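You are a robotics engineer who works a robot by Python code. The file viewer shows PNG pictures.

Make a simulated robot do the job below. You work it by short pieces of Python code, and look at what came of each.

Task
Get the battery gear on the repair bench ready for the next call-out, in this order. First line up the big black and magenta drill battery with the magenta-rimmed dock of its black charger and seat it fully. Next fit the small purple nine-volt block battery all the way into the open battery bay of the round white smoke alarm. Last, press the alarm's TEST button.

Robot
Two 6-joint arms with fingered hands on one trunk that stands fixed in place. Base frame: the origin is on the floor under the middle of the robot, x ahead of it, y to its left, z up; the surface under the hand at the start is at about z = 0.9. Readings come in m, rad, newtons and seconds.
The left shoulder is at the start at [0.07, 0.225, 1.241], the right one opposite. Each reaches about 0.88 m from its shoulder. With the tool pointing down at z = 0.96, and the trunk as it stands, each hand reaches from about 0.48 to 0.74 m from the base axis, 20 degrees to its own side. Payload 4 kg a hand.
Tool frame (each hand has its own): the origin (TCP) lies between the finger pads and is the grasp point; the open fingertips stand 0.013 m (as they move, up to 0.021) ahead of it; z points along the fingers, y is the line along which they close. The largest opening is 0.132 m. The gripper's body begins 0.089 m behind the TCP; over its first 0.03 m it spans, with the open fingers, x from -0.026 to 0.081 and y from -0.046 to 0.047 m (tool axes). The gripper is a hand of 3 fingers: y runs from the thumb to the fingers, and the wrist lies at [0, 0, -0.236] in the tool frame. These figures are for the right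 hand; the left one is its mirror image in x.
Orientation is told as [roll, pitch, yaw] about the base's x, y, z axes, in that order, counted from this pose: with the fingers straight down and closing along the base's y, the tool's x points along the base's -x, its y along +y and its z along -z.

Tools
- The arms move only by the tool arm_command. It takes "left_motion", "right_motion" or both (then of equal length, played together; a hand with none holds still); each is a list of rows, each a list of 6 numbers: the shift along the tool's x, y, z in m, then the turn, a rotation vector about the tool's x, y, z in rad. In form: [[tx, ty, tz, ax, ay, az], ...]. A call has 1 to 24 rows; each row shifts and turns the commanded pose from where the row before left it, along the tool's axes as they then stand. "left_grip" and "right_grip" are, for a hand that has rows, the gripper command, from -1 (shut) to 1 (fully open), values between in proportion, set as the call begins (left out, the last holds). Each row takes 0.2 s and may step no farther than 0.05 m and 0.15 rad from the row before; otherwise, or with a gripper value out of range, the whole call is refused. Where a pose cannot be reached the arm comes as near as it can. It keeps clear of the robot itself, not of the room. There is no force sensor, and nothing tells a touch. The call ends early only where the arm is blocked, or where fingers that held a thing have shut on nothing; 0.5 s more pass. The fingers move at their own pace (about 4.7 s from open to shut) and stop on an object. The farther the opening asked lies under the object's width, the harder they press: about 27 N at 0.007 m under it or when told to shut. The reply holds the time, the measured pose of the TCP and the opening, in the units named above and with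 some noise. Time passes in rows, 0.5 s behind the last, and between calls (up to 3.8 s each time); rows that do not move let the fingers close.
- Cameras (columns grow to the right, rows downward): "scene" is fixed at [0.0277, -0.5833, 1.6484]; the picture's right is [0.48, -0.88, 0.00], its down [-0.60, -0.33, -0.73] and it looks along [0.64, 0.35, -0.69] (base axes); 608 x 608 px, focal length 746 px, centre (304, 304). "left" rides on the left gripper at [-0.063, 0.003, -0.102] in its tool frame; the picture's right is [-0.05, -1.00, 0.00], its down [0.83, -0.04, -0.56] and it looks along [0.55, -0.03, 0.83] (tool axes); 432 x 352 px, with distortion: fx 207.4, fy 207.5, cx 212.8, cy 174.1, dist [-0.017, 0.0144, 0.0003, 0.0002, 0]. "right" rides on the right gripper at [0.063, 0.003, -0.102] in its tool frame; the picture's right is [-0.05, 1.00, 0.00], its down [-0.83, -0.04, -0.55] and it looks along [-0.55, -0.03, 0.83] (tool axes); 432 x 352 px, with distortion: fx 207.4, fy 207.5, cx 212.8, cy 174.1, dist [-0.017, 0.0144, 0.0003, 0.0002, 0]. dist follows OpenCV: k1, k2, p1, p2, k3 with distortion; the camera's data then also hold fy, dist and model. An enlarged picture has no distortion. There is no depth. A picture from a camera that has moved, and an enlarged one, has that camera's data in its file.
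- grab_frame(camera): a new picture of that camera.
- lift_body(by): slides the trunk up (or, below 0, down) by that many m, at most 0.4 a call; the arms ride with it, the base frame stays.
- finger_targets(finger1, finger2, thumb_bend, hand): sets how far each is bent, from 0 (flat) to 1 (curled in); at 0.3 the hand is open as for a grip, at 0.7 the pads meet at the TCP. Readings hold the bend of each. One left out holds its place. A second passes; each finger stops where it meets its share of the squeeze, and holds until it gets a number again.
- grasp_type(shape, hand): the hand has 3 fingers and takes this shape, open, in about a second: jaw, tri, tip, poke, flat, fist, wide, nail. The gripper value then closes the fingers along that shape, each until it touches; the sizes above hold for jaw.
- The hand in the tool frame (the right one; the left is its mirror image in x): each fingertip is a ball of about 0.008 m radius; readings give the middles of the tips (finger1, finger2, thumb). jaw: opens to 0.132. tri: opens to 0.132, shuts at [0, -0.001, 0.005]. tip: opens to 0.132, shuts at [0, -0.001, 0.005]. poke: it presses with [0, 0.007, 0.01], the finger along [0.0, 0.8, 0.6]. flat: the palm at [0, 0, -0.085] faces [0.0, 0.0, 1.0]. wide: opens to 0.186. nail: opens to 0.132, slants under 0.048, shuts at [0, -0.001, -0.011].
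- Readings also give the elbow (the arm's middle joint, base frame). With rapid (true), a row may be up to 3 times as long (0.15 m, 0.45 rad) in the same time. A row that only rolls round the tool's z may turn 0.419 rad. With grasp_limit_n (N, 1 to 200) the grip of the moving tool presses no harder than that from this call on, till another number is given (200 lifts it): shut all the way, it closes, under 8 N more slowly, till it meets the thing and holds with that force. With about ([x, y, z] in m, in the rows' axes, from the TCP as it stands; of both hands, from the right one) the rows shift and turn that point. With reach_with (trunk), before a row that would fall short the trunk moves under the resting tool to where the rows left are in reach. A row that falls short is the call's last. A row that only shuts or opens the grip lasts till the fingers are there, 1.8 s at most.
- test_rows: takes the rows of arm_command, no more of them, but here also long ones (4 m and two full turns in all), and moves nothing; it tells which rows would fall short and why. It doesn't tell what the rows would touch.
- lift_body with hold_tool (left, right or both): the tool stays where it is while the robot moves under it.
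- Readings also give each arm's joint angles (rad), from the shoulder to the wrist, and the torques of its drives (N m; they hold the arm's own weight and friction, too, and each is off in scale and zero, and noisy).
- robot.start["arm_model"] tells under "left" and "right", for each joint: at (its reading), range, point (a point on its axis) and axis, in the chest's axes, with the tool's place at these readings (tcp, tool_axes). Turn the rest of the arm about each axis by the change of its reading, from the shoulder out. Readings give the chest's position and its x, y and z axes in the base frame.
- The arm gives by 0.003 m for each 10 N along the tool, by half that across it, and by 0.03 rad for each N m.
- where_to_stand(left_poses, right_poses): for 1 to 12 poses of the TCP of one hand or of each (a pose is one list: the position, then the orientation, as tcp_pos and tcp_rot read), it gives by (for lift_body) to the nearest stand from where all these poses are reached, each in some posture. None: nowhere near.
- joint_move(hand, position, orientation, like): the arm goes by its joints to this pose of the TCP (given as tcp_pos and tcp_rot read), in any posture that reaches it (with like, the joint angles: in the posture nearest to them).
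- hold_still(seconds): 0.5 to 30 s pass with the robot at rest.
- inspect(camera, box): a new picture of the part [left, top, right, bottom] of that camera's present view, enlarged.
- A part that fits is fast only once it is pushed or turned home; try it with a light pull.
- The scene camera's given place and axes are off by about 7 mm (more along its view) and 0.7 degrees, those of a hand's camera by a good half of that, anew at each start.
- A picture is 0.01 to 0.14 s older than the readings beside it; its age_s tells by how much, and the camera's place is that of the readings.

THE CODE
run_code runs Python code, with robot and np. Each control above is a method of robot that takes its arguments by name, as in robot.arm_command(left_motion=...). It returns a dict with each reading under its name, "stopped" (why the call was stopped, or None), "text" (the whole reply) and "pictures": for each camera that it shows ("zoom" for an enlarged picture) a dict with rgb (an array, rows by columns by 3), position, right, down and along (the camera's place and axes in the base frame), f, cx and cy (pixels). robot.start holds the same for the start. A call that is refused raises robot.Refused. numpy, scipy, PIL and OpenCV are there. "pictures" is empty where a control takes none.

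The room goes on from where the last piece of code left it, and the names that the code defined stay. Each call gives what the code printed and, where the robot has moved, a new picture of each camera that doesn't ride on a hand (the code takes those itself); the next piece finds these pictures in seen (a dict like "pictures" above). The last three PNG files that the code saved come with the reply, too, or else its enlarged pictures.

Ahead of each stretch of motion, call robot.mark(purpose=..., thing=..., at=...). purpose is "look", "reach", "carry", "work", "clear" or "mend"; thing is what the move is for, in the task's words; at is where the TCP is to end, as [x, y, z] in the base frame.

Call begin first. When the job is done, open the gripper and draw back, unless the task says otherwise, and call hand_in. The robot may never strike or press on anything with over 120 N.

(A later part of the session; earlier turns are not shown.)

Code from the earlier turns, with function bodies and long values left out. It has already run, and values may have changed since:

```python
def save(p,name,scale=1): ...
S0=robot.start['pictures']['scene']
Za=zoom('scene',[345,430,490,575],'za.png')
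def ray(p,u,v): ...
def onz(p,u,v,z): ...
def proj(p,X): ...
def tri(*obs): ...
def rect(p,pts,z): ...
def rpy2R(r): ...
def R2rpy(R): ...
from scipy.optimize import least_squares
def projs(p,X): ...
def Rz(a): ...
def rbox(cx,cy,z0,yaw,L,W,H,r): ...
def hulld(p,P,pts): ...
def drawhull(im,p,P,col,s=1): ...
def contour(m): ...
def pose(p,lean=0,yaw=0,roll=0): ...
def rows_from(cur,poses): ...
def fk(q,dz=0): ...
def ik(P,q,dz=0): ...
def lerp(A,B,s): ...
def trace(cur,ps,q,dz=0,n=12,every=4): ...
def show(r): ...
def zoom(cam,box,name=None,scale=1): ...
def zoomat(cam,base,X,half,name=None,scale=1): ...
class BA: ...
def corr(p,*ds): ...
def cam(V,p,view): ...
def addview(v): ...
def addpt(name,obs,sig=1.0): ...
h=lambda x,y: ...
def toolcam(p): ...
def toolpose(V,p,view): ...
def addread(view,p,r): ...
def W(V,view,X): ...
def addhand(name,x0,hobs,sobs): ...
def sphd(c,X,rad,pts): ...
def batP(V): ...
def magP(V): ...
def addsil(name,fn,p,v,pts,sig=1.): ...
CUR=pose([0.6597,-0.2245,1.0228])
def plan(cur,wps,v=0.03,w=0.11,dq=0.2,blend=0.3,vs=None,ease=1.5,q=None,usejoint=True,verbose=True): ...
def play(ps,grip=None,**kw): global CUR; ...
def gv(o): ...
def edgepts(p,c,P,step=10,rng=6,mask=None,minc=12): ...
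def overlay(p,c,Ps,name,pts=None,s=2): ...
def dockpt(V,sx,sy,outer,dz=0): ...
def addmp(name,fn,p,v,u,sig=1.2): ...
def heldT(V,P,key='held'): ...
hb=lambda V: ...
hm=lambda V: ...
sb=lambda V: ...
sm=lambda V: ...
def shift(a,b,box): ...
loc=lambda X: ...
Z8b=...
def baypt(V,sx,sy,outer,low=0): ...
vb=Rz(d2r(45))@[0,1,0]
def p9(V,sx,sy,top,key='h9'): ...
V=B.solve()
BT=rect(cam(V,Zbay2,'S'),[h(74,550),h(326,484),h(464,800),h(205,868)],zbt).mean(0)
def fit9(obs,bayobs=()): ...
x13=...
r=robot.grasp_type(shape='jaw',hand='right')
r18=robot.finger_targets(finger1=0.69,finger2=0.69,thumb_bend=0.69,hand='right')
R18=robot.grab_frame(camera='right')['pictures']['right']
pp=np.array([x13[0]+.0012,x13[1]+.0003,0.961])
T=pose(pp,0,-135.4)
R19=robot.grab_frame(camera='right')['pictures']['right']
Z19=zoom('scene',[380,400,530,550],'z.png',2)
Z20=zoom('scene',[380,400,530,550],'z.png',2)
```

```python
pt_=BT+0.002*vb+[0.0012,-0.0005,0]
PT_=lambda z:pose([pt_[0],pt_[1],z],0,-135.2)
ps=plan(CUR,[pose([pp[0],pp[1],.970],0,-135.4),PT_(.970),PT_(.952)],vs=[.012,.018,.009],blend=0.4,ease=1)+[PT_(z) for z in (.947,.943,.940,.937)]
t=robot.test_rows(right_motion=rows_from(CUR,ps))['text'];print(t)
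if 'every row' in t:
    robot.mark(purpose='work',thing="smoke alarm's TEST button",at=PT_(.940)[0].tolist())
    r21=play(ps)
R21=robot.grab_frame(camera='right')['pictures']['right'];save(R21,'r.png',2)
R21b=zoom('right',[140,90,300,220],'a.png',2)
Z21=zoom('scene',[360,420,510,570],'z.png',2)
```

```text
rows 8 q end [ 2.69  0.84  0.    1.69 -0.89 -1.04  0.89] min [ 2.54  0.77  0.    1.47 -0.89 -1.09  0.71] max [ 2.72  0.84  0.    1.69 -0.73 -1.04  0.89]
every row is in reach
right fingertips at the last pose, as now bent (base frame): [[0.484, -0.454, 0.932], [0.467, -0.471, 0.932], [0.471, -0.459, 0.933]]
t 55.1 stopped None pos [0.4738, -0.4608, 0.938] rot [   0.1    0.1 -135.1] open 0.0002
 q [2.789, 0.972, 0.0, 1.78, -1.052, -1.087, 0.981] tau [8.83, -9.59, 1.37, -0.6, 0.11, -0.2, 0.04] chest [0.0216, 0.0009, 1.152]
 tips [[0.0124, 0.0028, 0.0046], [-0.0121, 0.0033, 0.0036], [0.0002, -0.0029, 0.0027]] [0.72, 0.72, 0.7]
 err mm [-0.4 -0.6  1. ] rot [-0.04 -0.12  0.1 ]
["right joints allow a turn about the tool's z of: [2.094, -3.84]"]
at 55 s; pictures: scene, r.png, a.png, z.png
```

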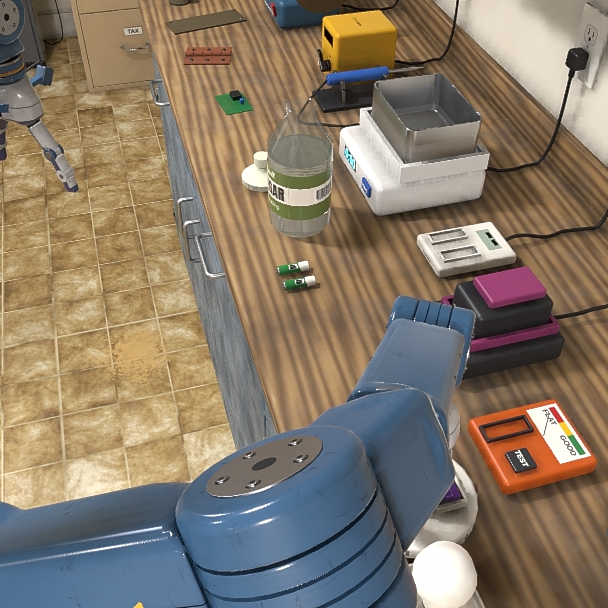

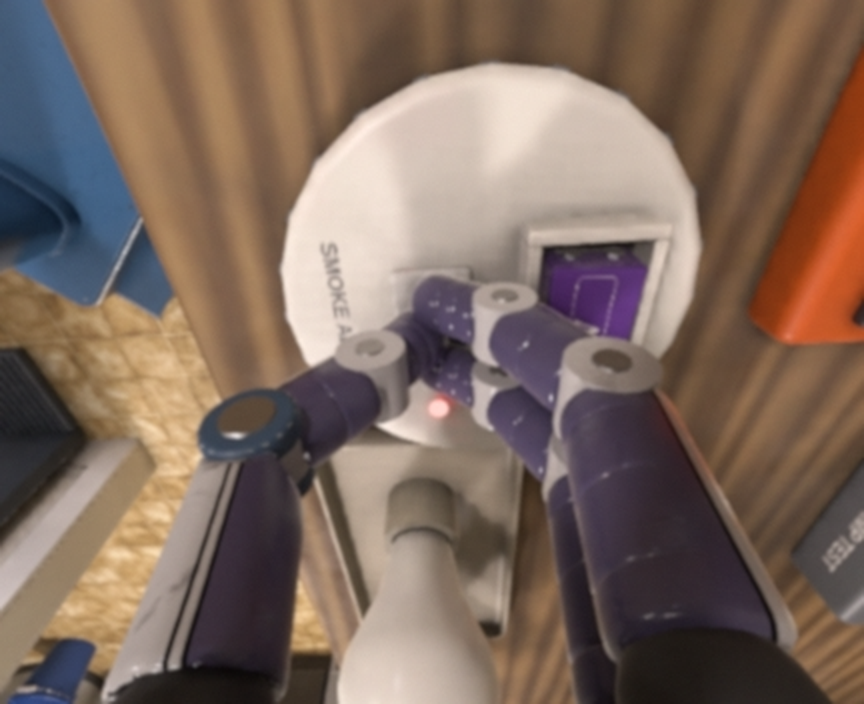

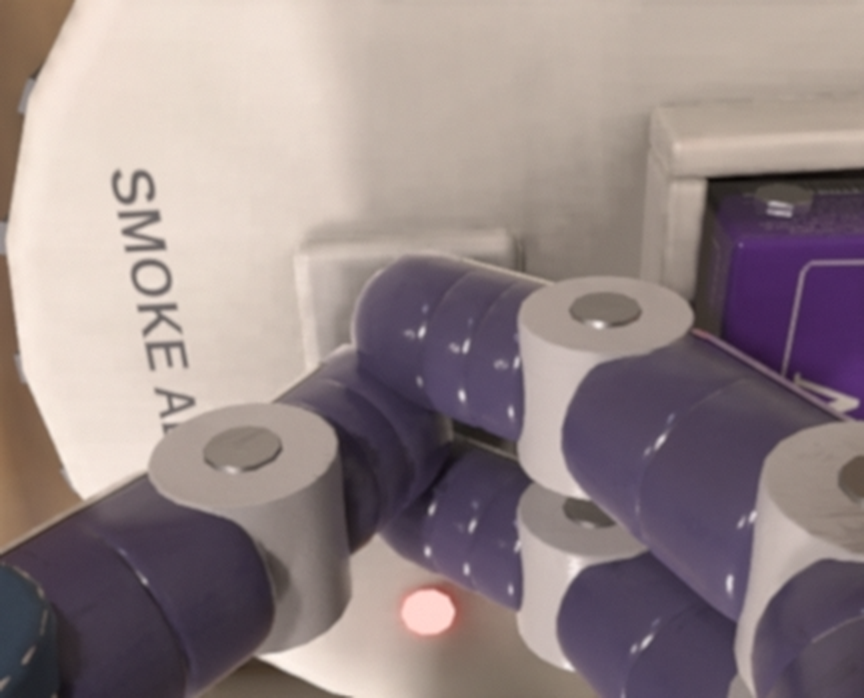

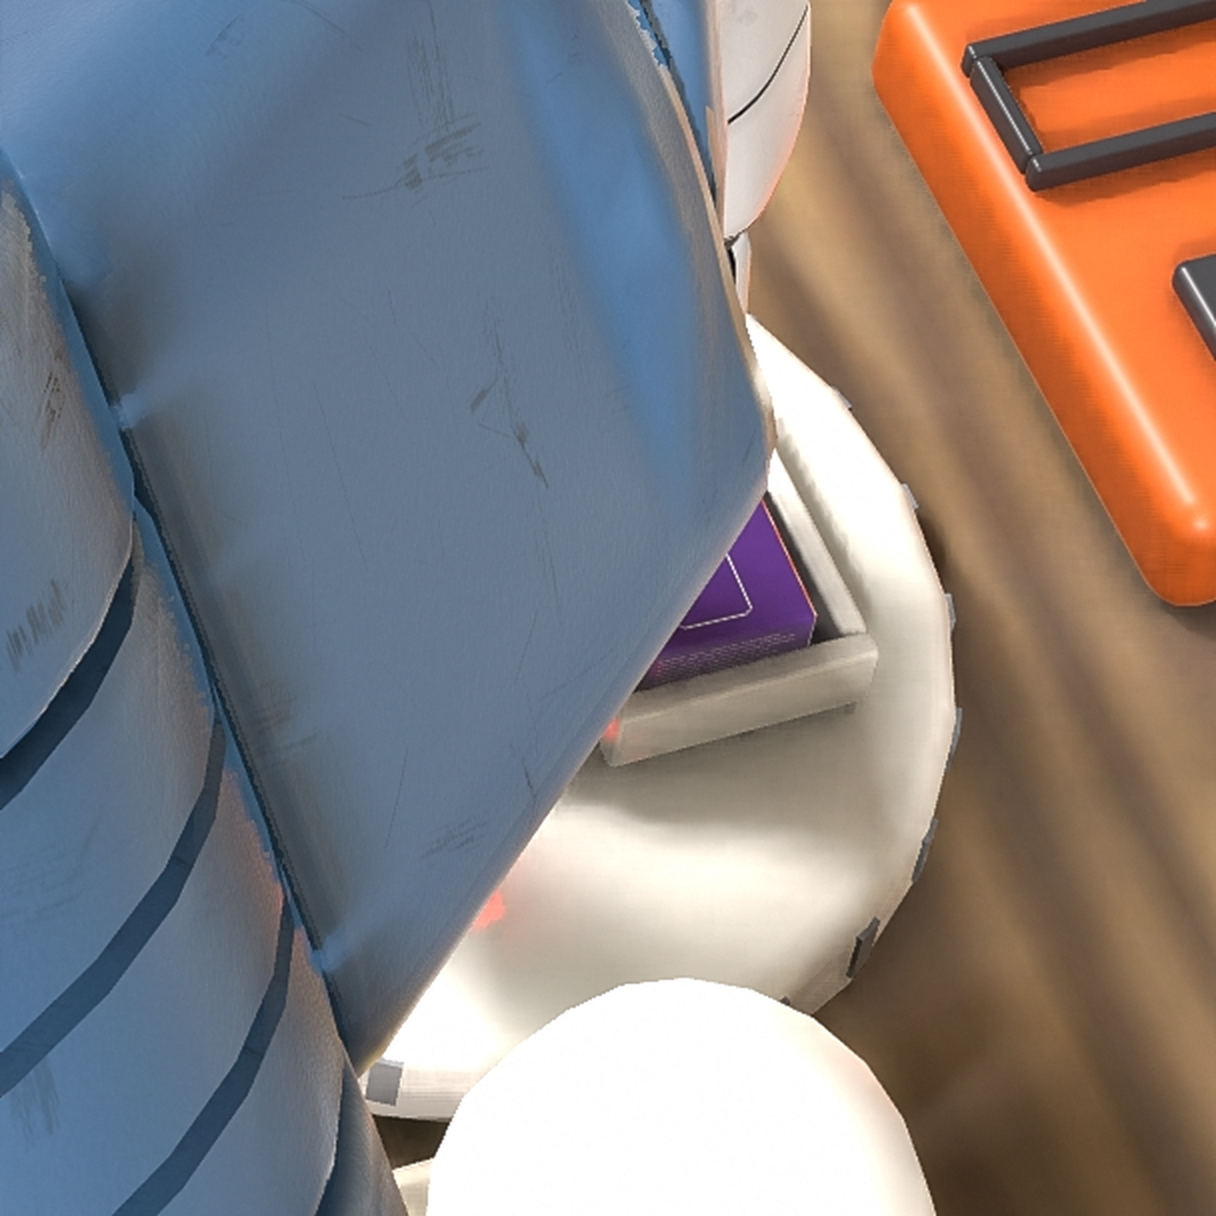

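```python
END=pose([0.58,-0.33,1.08],0,-135.2)
ps=plan(CUR,[pose(CUR[0]+[.004,.002,.05],0,-135.2),END],vs=[.016,.03],blend=0.4)
t=robot.test_rows(right_motion=rows_from(CUR,ps))['text'];print(t)
if 'every row' in t:
    robot.mark(purpose='clear',thing='smoke alarm',at=END[0].tolist())
    r22=play(ps,grip=1,grasp_limit_n=200)
Z22=zoom('scene',[345,430,490,575],'a.png',1)
Z23=zoom('scene',[405,225,575,395],'b.png',1)
print('alarm px',shift(Za,Z22,(80,210,290,410)),'drill battery px',shift(Z8b,Z23,(240,140,520,300)))
```

```text
rows 12 q end [ 2.54  0.24  0.    1.29 -0.21 -1.24  0.72] min [ 2.54  0.24  0.    1.29 -0.9  -1.24  0.72] max [ 2.72  0.85  0.    1.69 -0.21 -1.01  0.9 ]
every row is in reach
right fingertips at the last pose, as now bent (base frame): [[0.589, -0.324, 1.075], [0.572, -0.341, 1.076], [0.576, -0.328, 1.077]]
t 58.4 stopped None pos [0.5789, -0.3293, 1.0807] rot [  -0.1    0.2 -135. ] open 0.1314
 q [2.639, 0.267, 0.0, 1.414, -0.244, -1.201, 0.738] tau [18.2, -3.49, 1.41, -3.49, 0.01, -0.12, 0.0] chest [0.0216, 0.0009, 1.1508]
 tips [[0.0117, 0.0745, 0.0047], [-0.012, 0.0736, 0.0051], [-0.0006, -0.0755, 0.0041]] [0.29, 0.3, 0.3]
 err mm [-1.1  0.7  0.7] rot [ 0.24 -0.08  0.21]
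["right joints allow a turn about the tool's z of: [2.269, -3.665]"]
alarm px [29.23  3.87  0.01] drill battery px [-0.02 -0.01  1.  ]
at 58 s; pictures: scene, a.png, b.png
```

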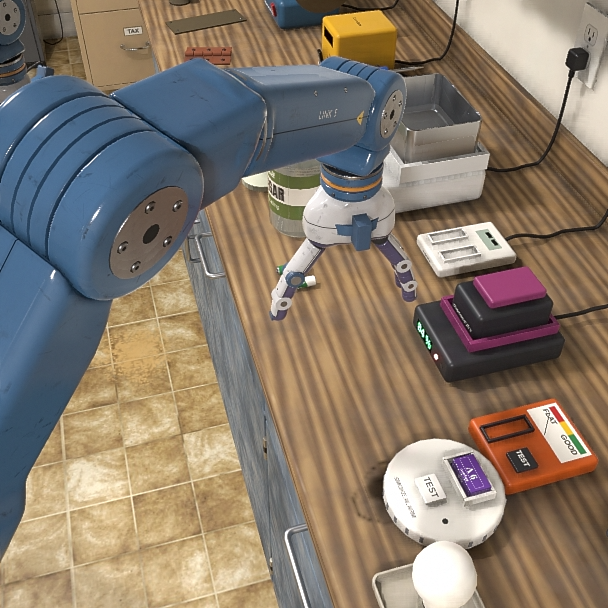

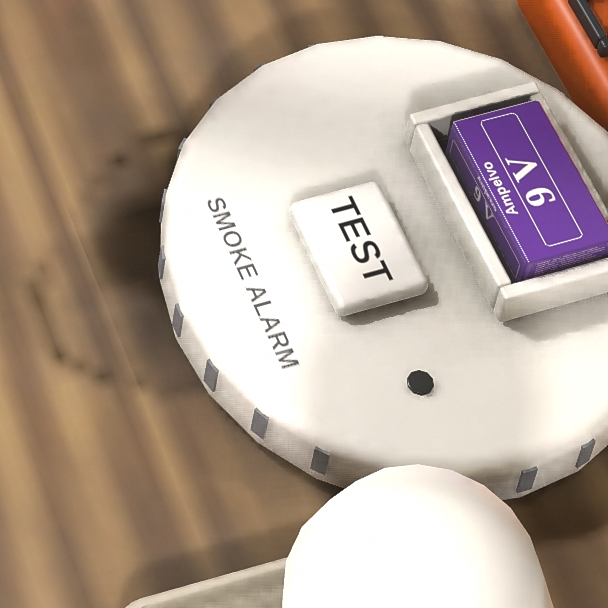

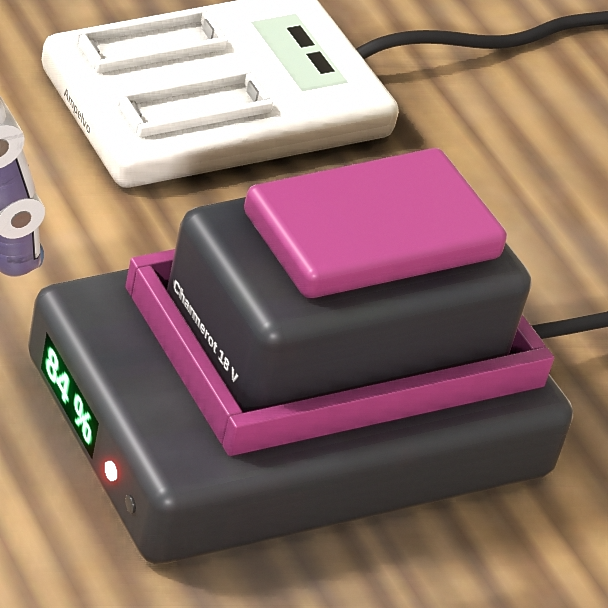

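```python
Z24=zoom('scene',[408,432,508,532],'a.png',2)
Z25=zoom('scene',[370,385,608,608],'b.png',2)
R22=robot.grab_frame(camera='right')['pictures']['right']
R22b=zoomat('right',R22,[.525,-.51,.93],36,'c.png',2)
cA=cam(V,Za,'S')
a0=[onz(cA,295,415,.923),onz(cA,97,232,.9225),onz(cA,212,242,.928)];a1=[onz(cA,420,383,.923),onz(cA,216,204,.9225),onz(cA,333,211,.928)]
print([(q-p).round(4) for p,q in zip(a0,a1)],[round(float(np.linalg.norm(q-p)),4) for p,q in zip(a0,a1)])
ang=lambda a:np.degrees(np.arctan2(*(a[1]-a[0])[[1,0]]));print('turn',ang(a1)-ang(a0))
S1=robot.grab_frame(camera='scene')['pictures']['scene']
print('tester px',shift(S0,S1,(480,410,535,445)),shift(S0,S1,(535,405,590,465)),shift(S0,S1,(505,447,540,475)),'bulb',shift(S0,S1,(415,555,478,600)),'tray',shift(S0,S1,(368,568,410,600)))
```

```text
[array([ 0.0239, -0.0246,  0.    ]), array([ 0.0234, -0.0243, -0.    ]), array([ 0.0244, -0.0244,  0.    ])] [0.0343, 0.0337, 0.0345]
turn 0.47247867775375596
tester px [ 0.78 -0.    0.93] [ 0.59 -0.56  0.9 ] [ 1.2  -0.24  0.9 ] bulb [0.13 0.1  1.  ] tray [-0.    0.01  1.  ]
at 58 s; pictures: a.png, b.png, c.png
```

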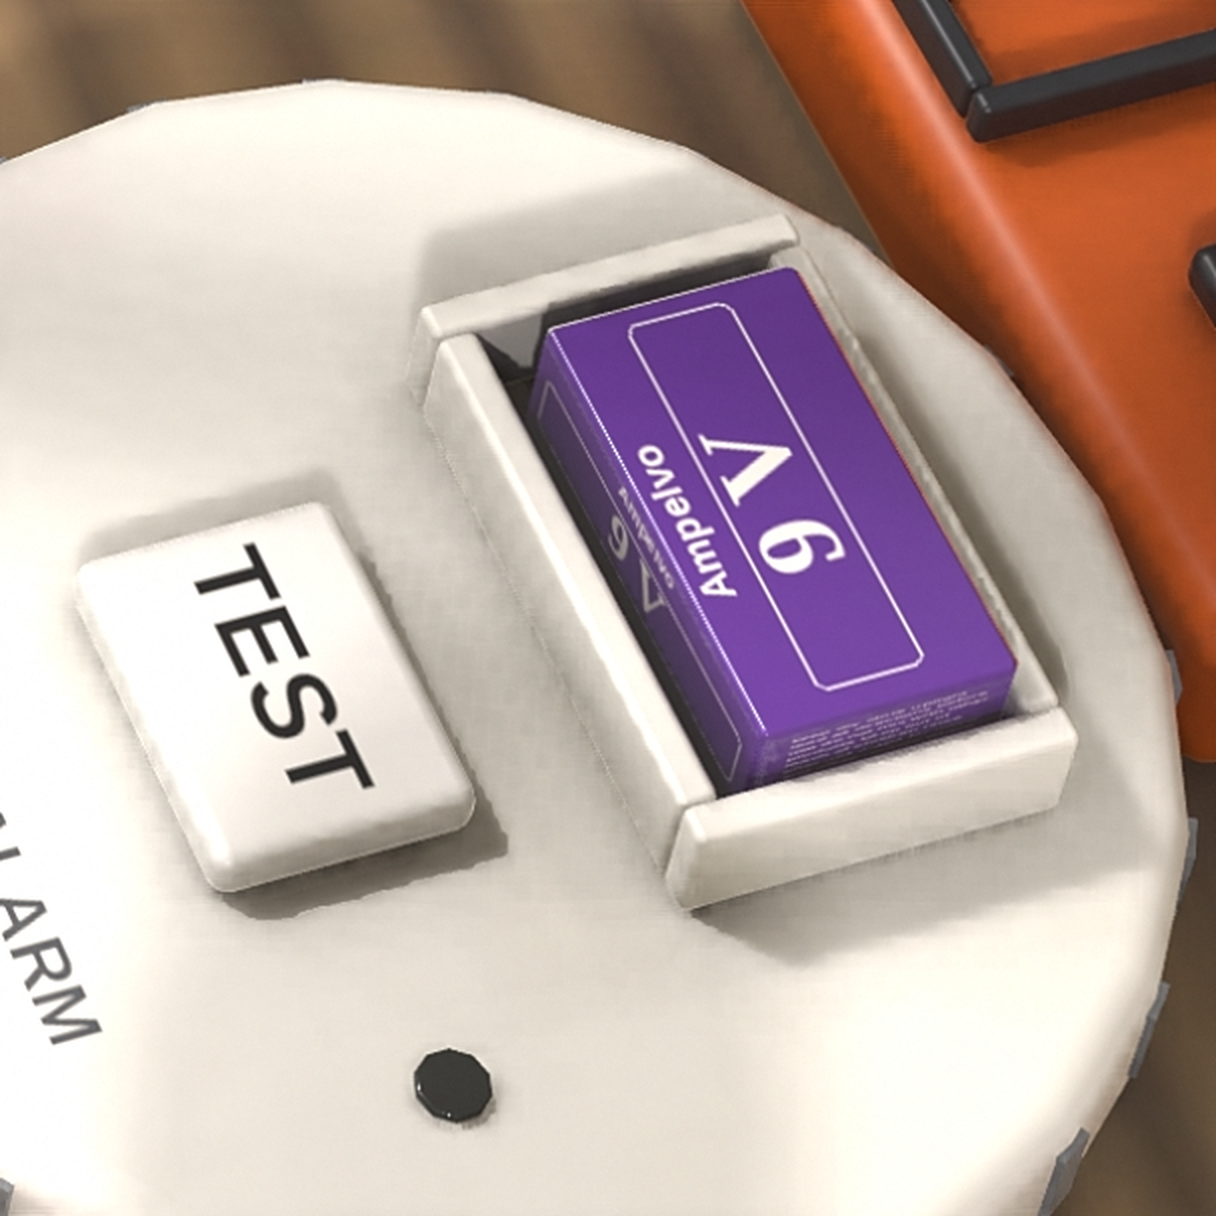

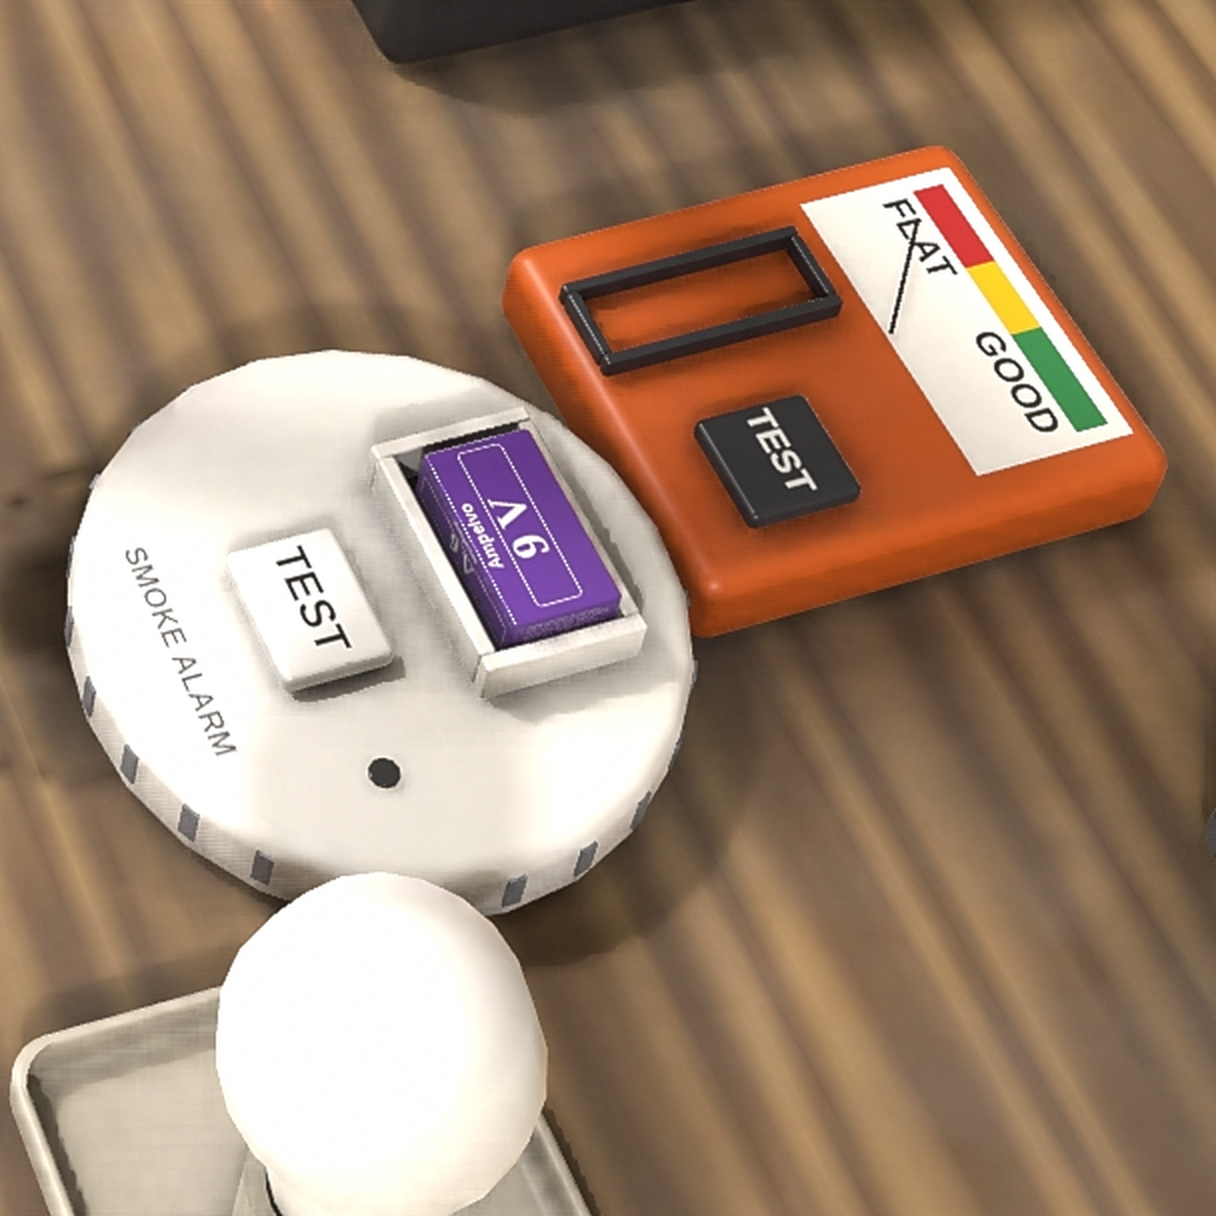

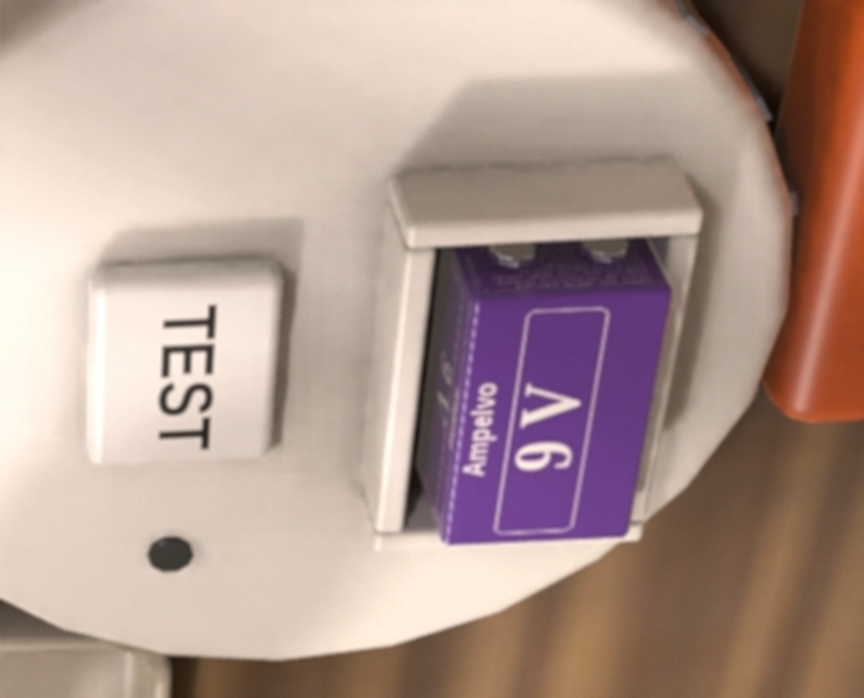

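```python
o9=[(Z24,'S',k,uu) for k,uu in [((1,-1,1),h(797,266)),((-1,-1,1),h(1018,664)),((-1,1,1),h(763,736)),((1,1,1),h(547,330))]]+[(R22b,'t',k,uu) for k,uu in [((1,1,1),h(476,295)),((1,-1,1),h(674,287)),((-1,1,1),h(444,545)),((-1,-1,1),h(629,538))]]
ob=[(Z24,'S',k,uu) for k,uu in [((1,1,0),h(475,333)),((1,-1,0),h(772,255)),((-1,-1,0),h(1029,711)),((-1,1,0),h(719,798)),((-1,1,1,1),h(685,912)),((-1,-1,1,1),h(1059,807)),((1,1,1),h(421,308)),((1,-1,1),h(787,213))]]+[(R22b,'t',k,uu) for k,uu in [((1,1,0),h(437,248)),((1,-1,0),h(672,236)),((-1,1,0),h(404,531)),((1,1,1,1),h(391,175)),((1,-1,1,1),h(677,158)),((-1,1,1),h(376,549))]]
def f(x):
    U=dict(V);U['h9']=x[:6];U['vt']=x[6:12];b=V['bay'].copy();b[[0,1,3]]=x[12:];U['bay']=b
    return np.concatenate([projs(cam(U,p,v),p9(U,*k))-uu for p,v,k,uu in o9]+[projs(cam(U,p,v),baypt(U,*k))-uu for p,v,k,uu in ob]+[x[6:12]/np.array([.0007]*3+[.002]*3)])
s=least_squares(f,np.r_[.53,-.52,.922,0,0,0,np.zeros(6),.532,-.518,.79],x_scale='jac');x=s.x
print('block in bay',Rz(x[14]).T@(x[:3]-[x[12],x[13],V['bay'][2]]),'tilt/yaw',np.degrees(x[3:6]),'bay depth',V['bay'][7],'bay shift',np.linalg.norm(x[12:14]-V['bay'][:2]),np.degrees(x[14]),'res',np.abs(s.fun).max())
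```

```text
block in bay [-0.0015 -0.002  -0.0119] tilt/yaw [-0.517   0.6111  0.5068] bay depth 0.011642593980523112 bay shift 0.03383381157484734 45.829971138075244 res 1.289512443191711
at 58 s; pictures: none, as the robot has not moved
```

Request:
hand_in()

```text
Handed in.
```

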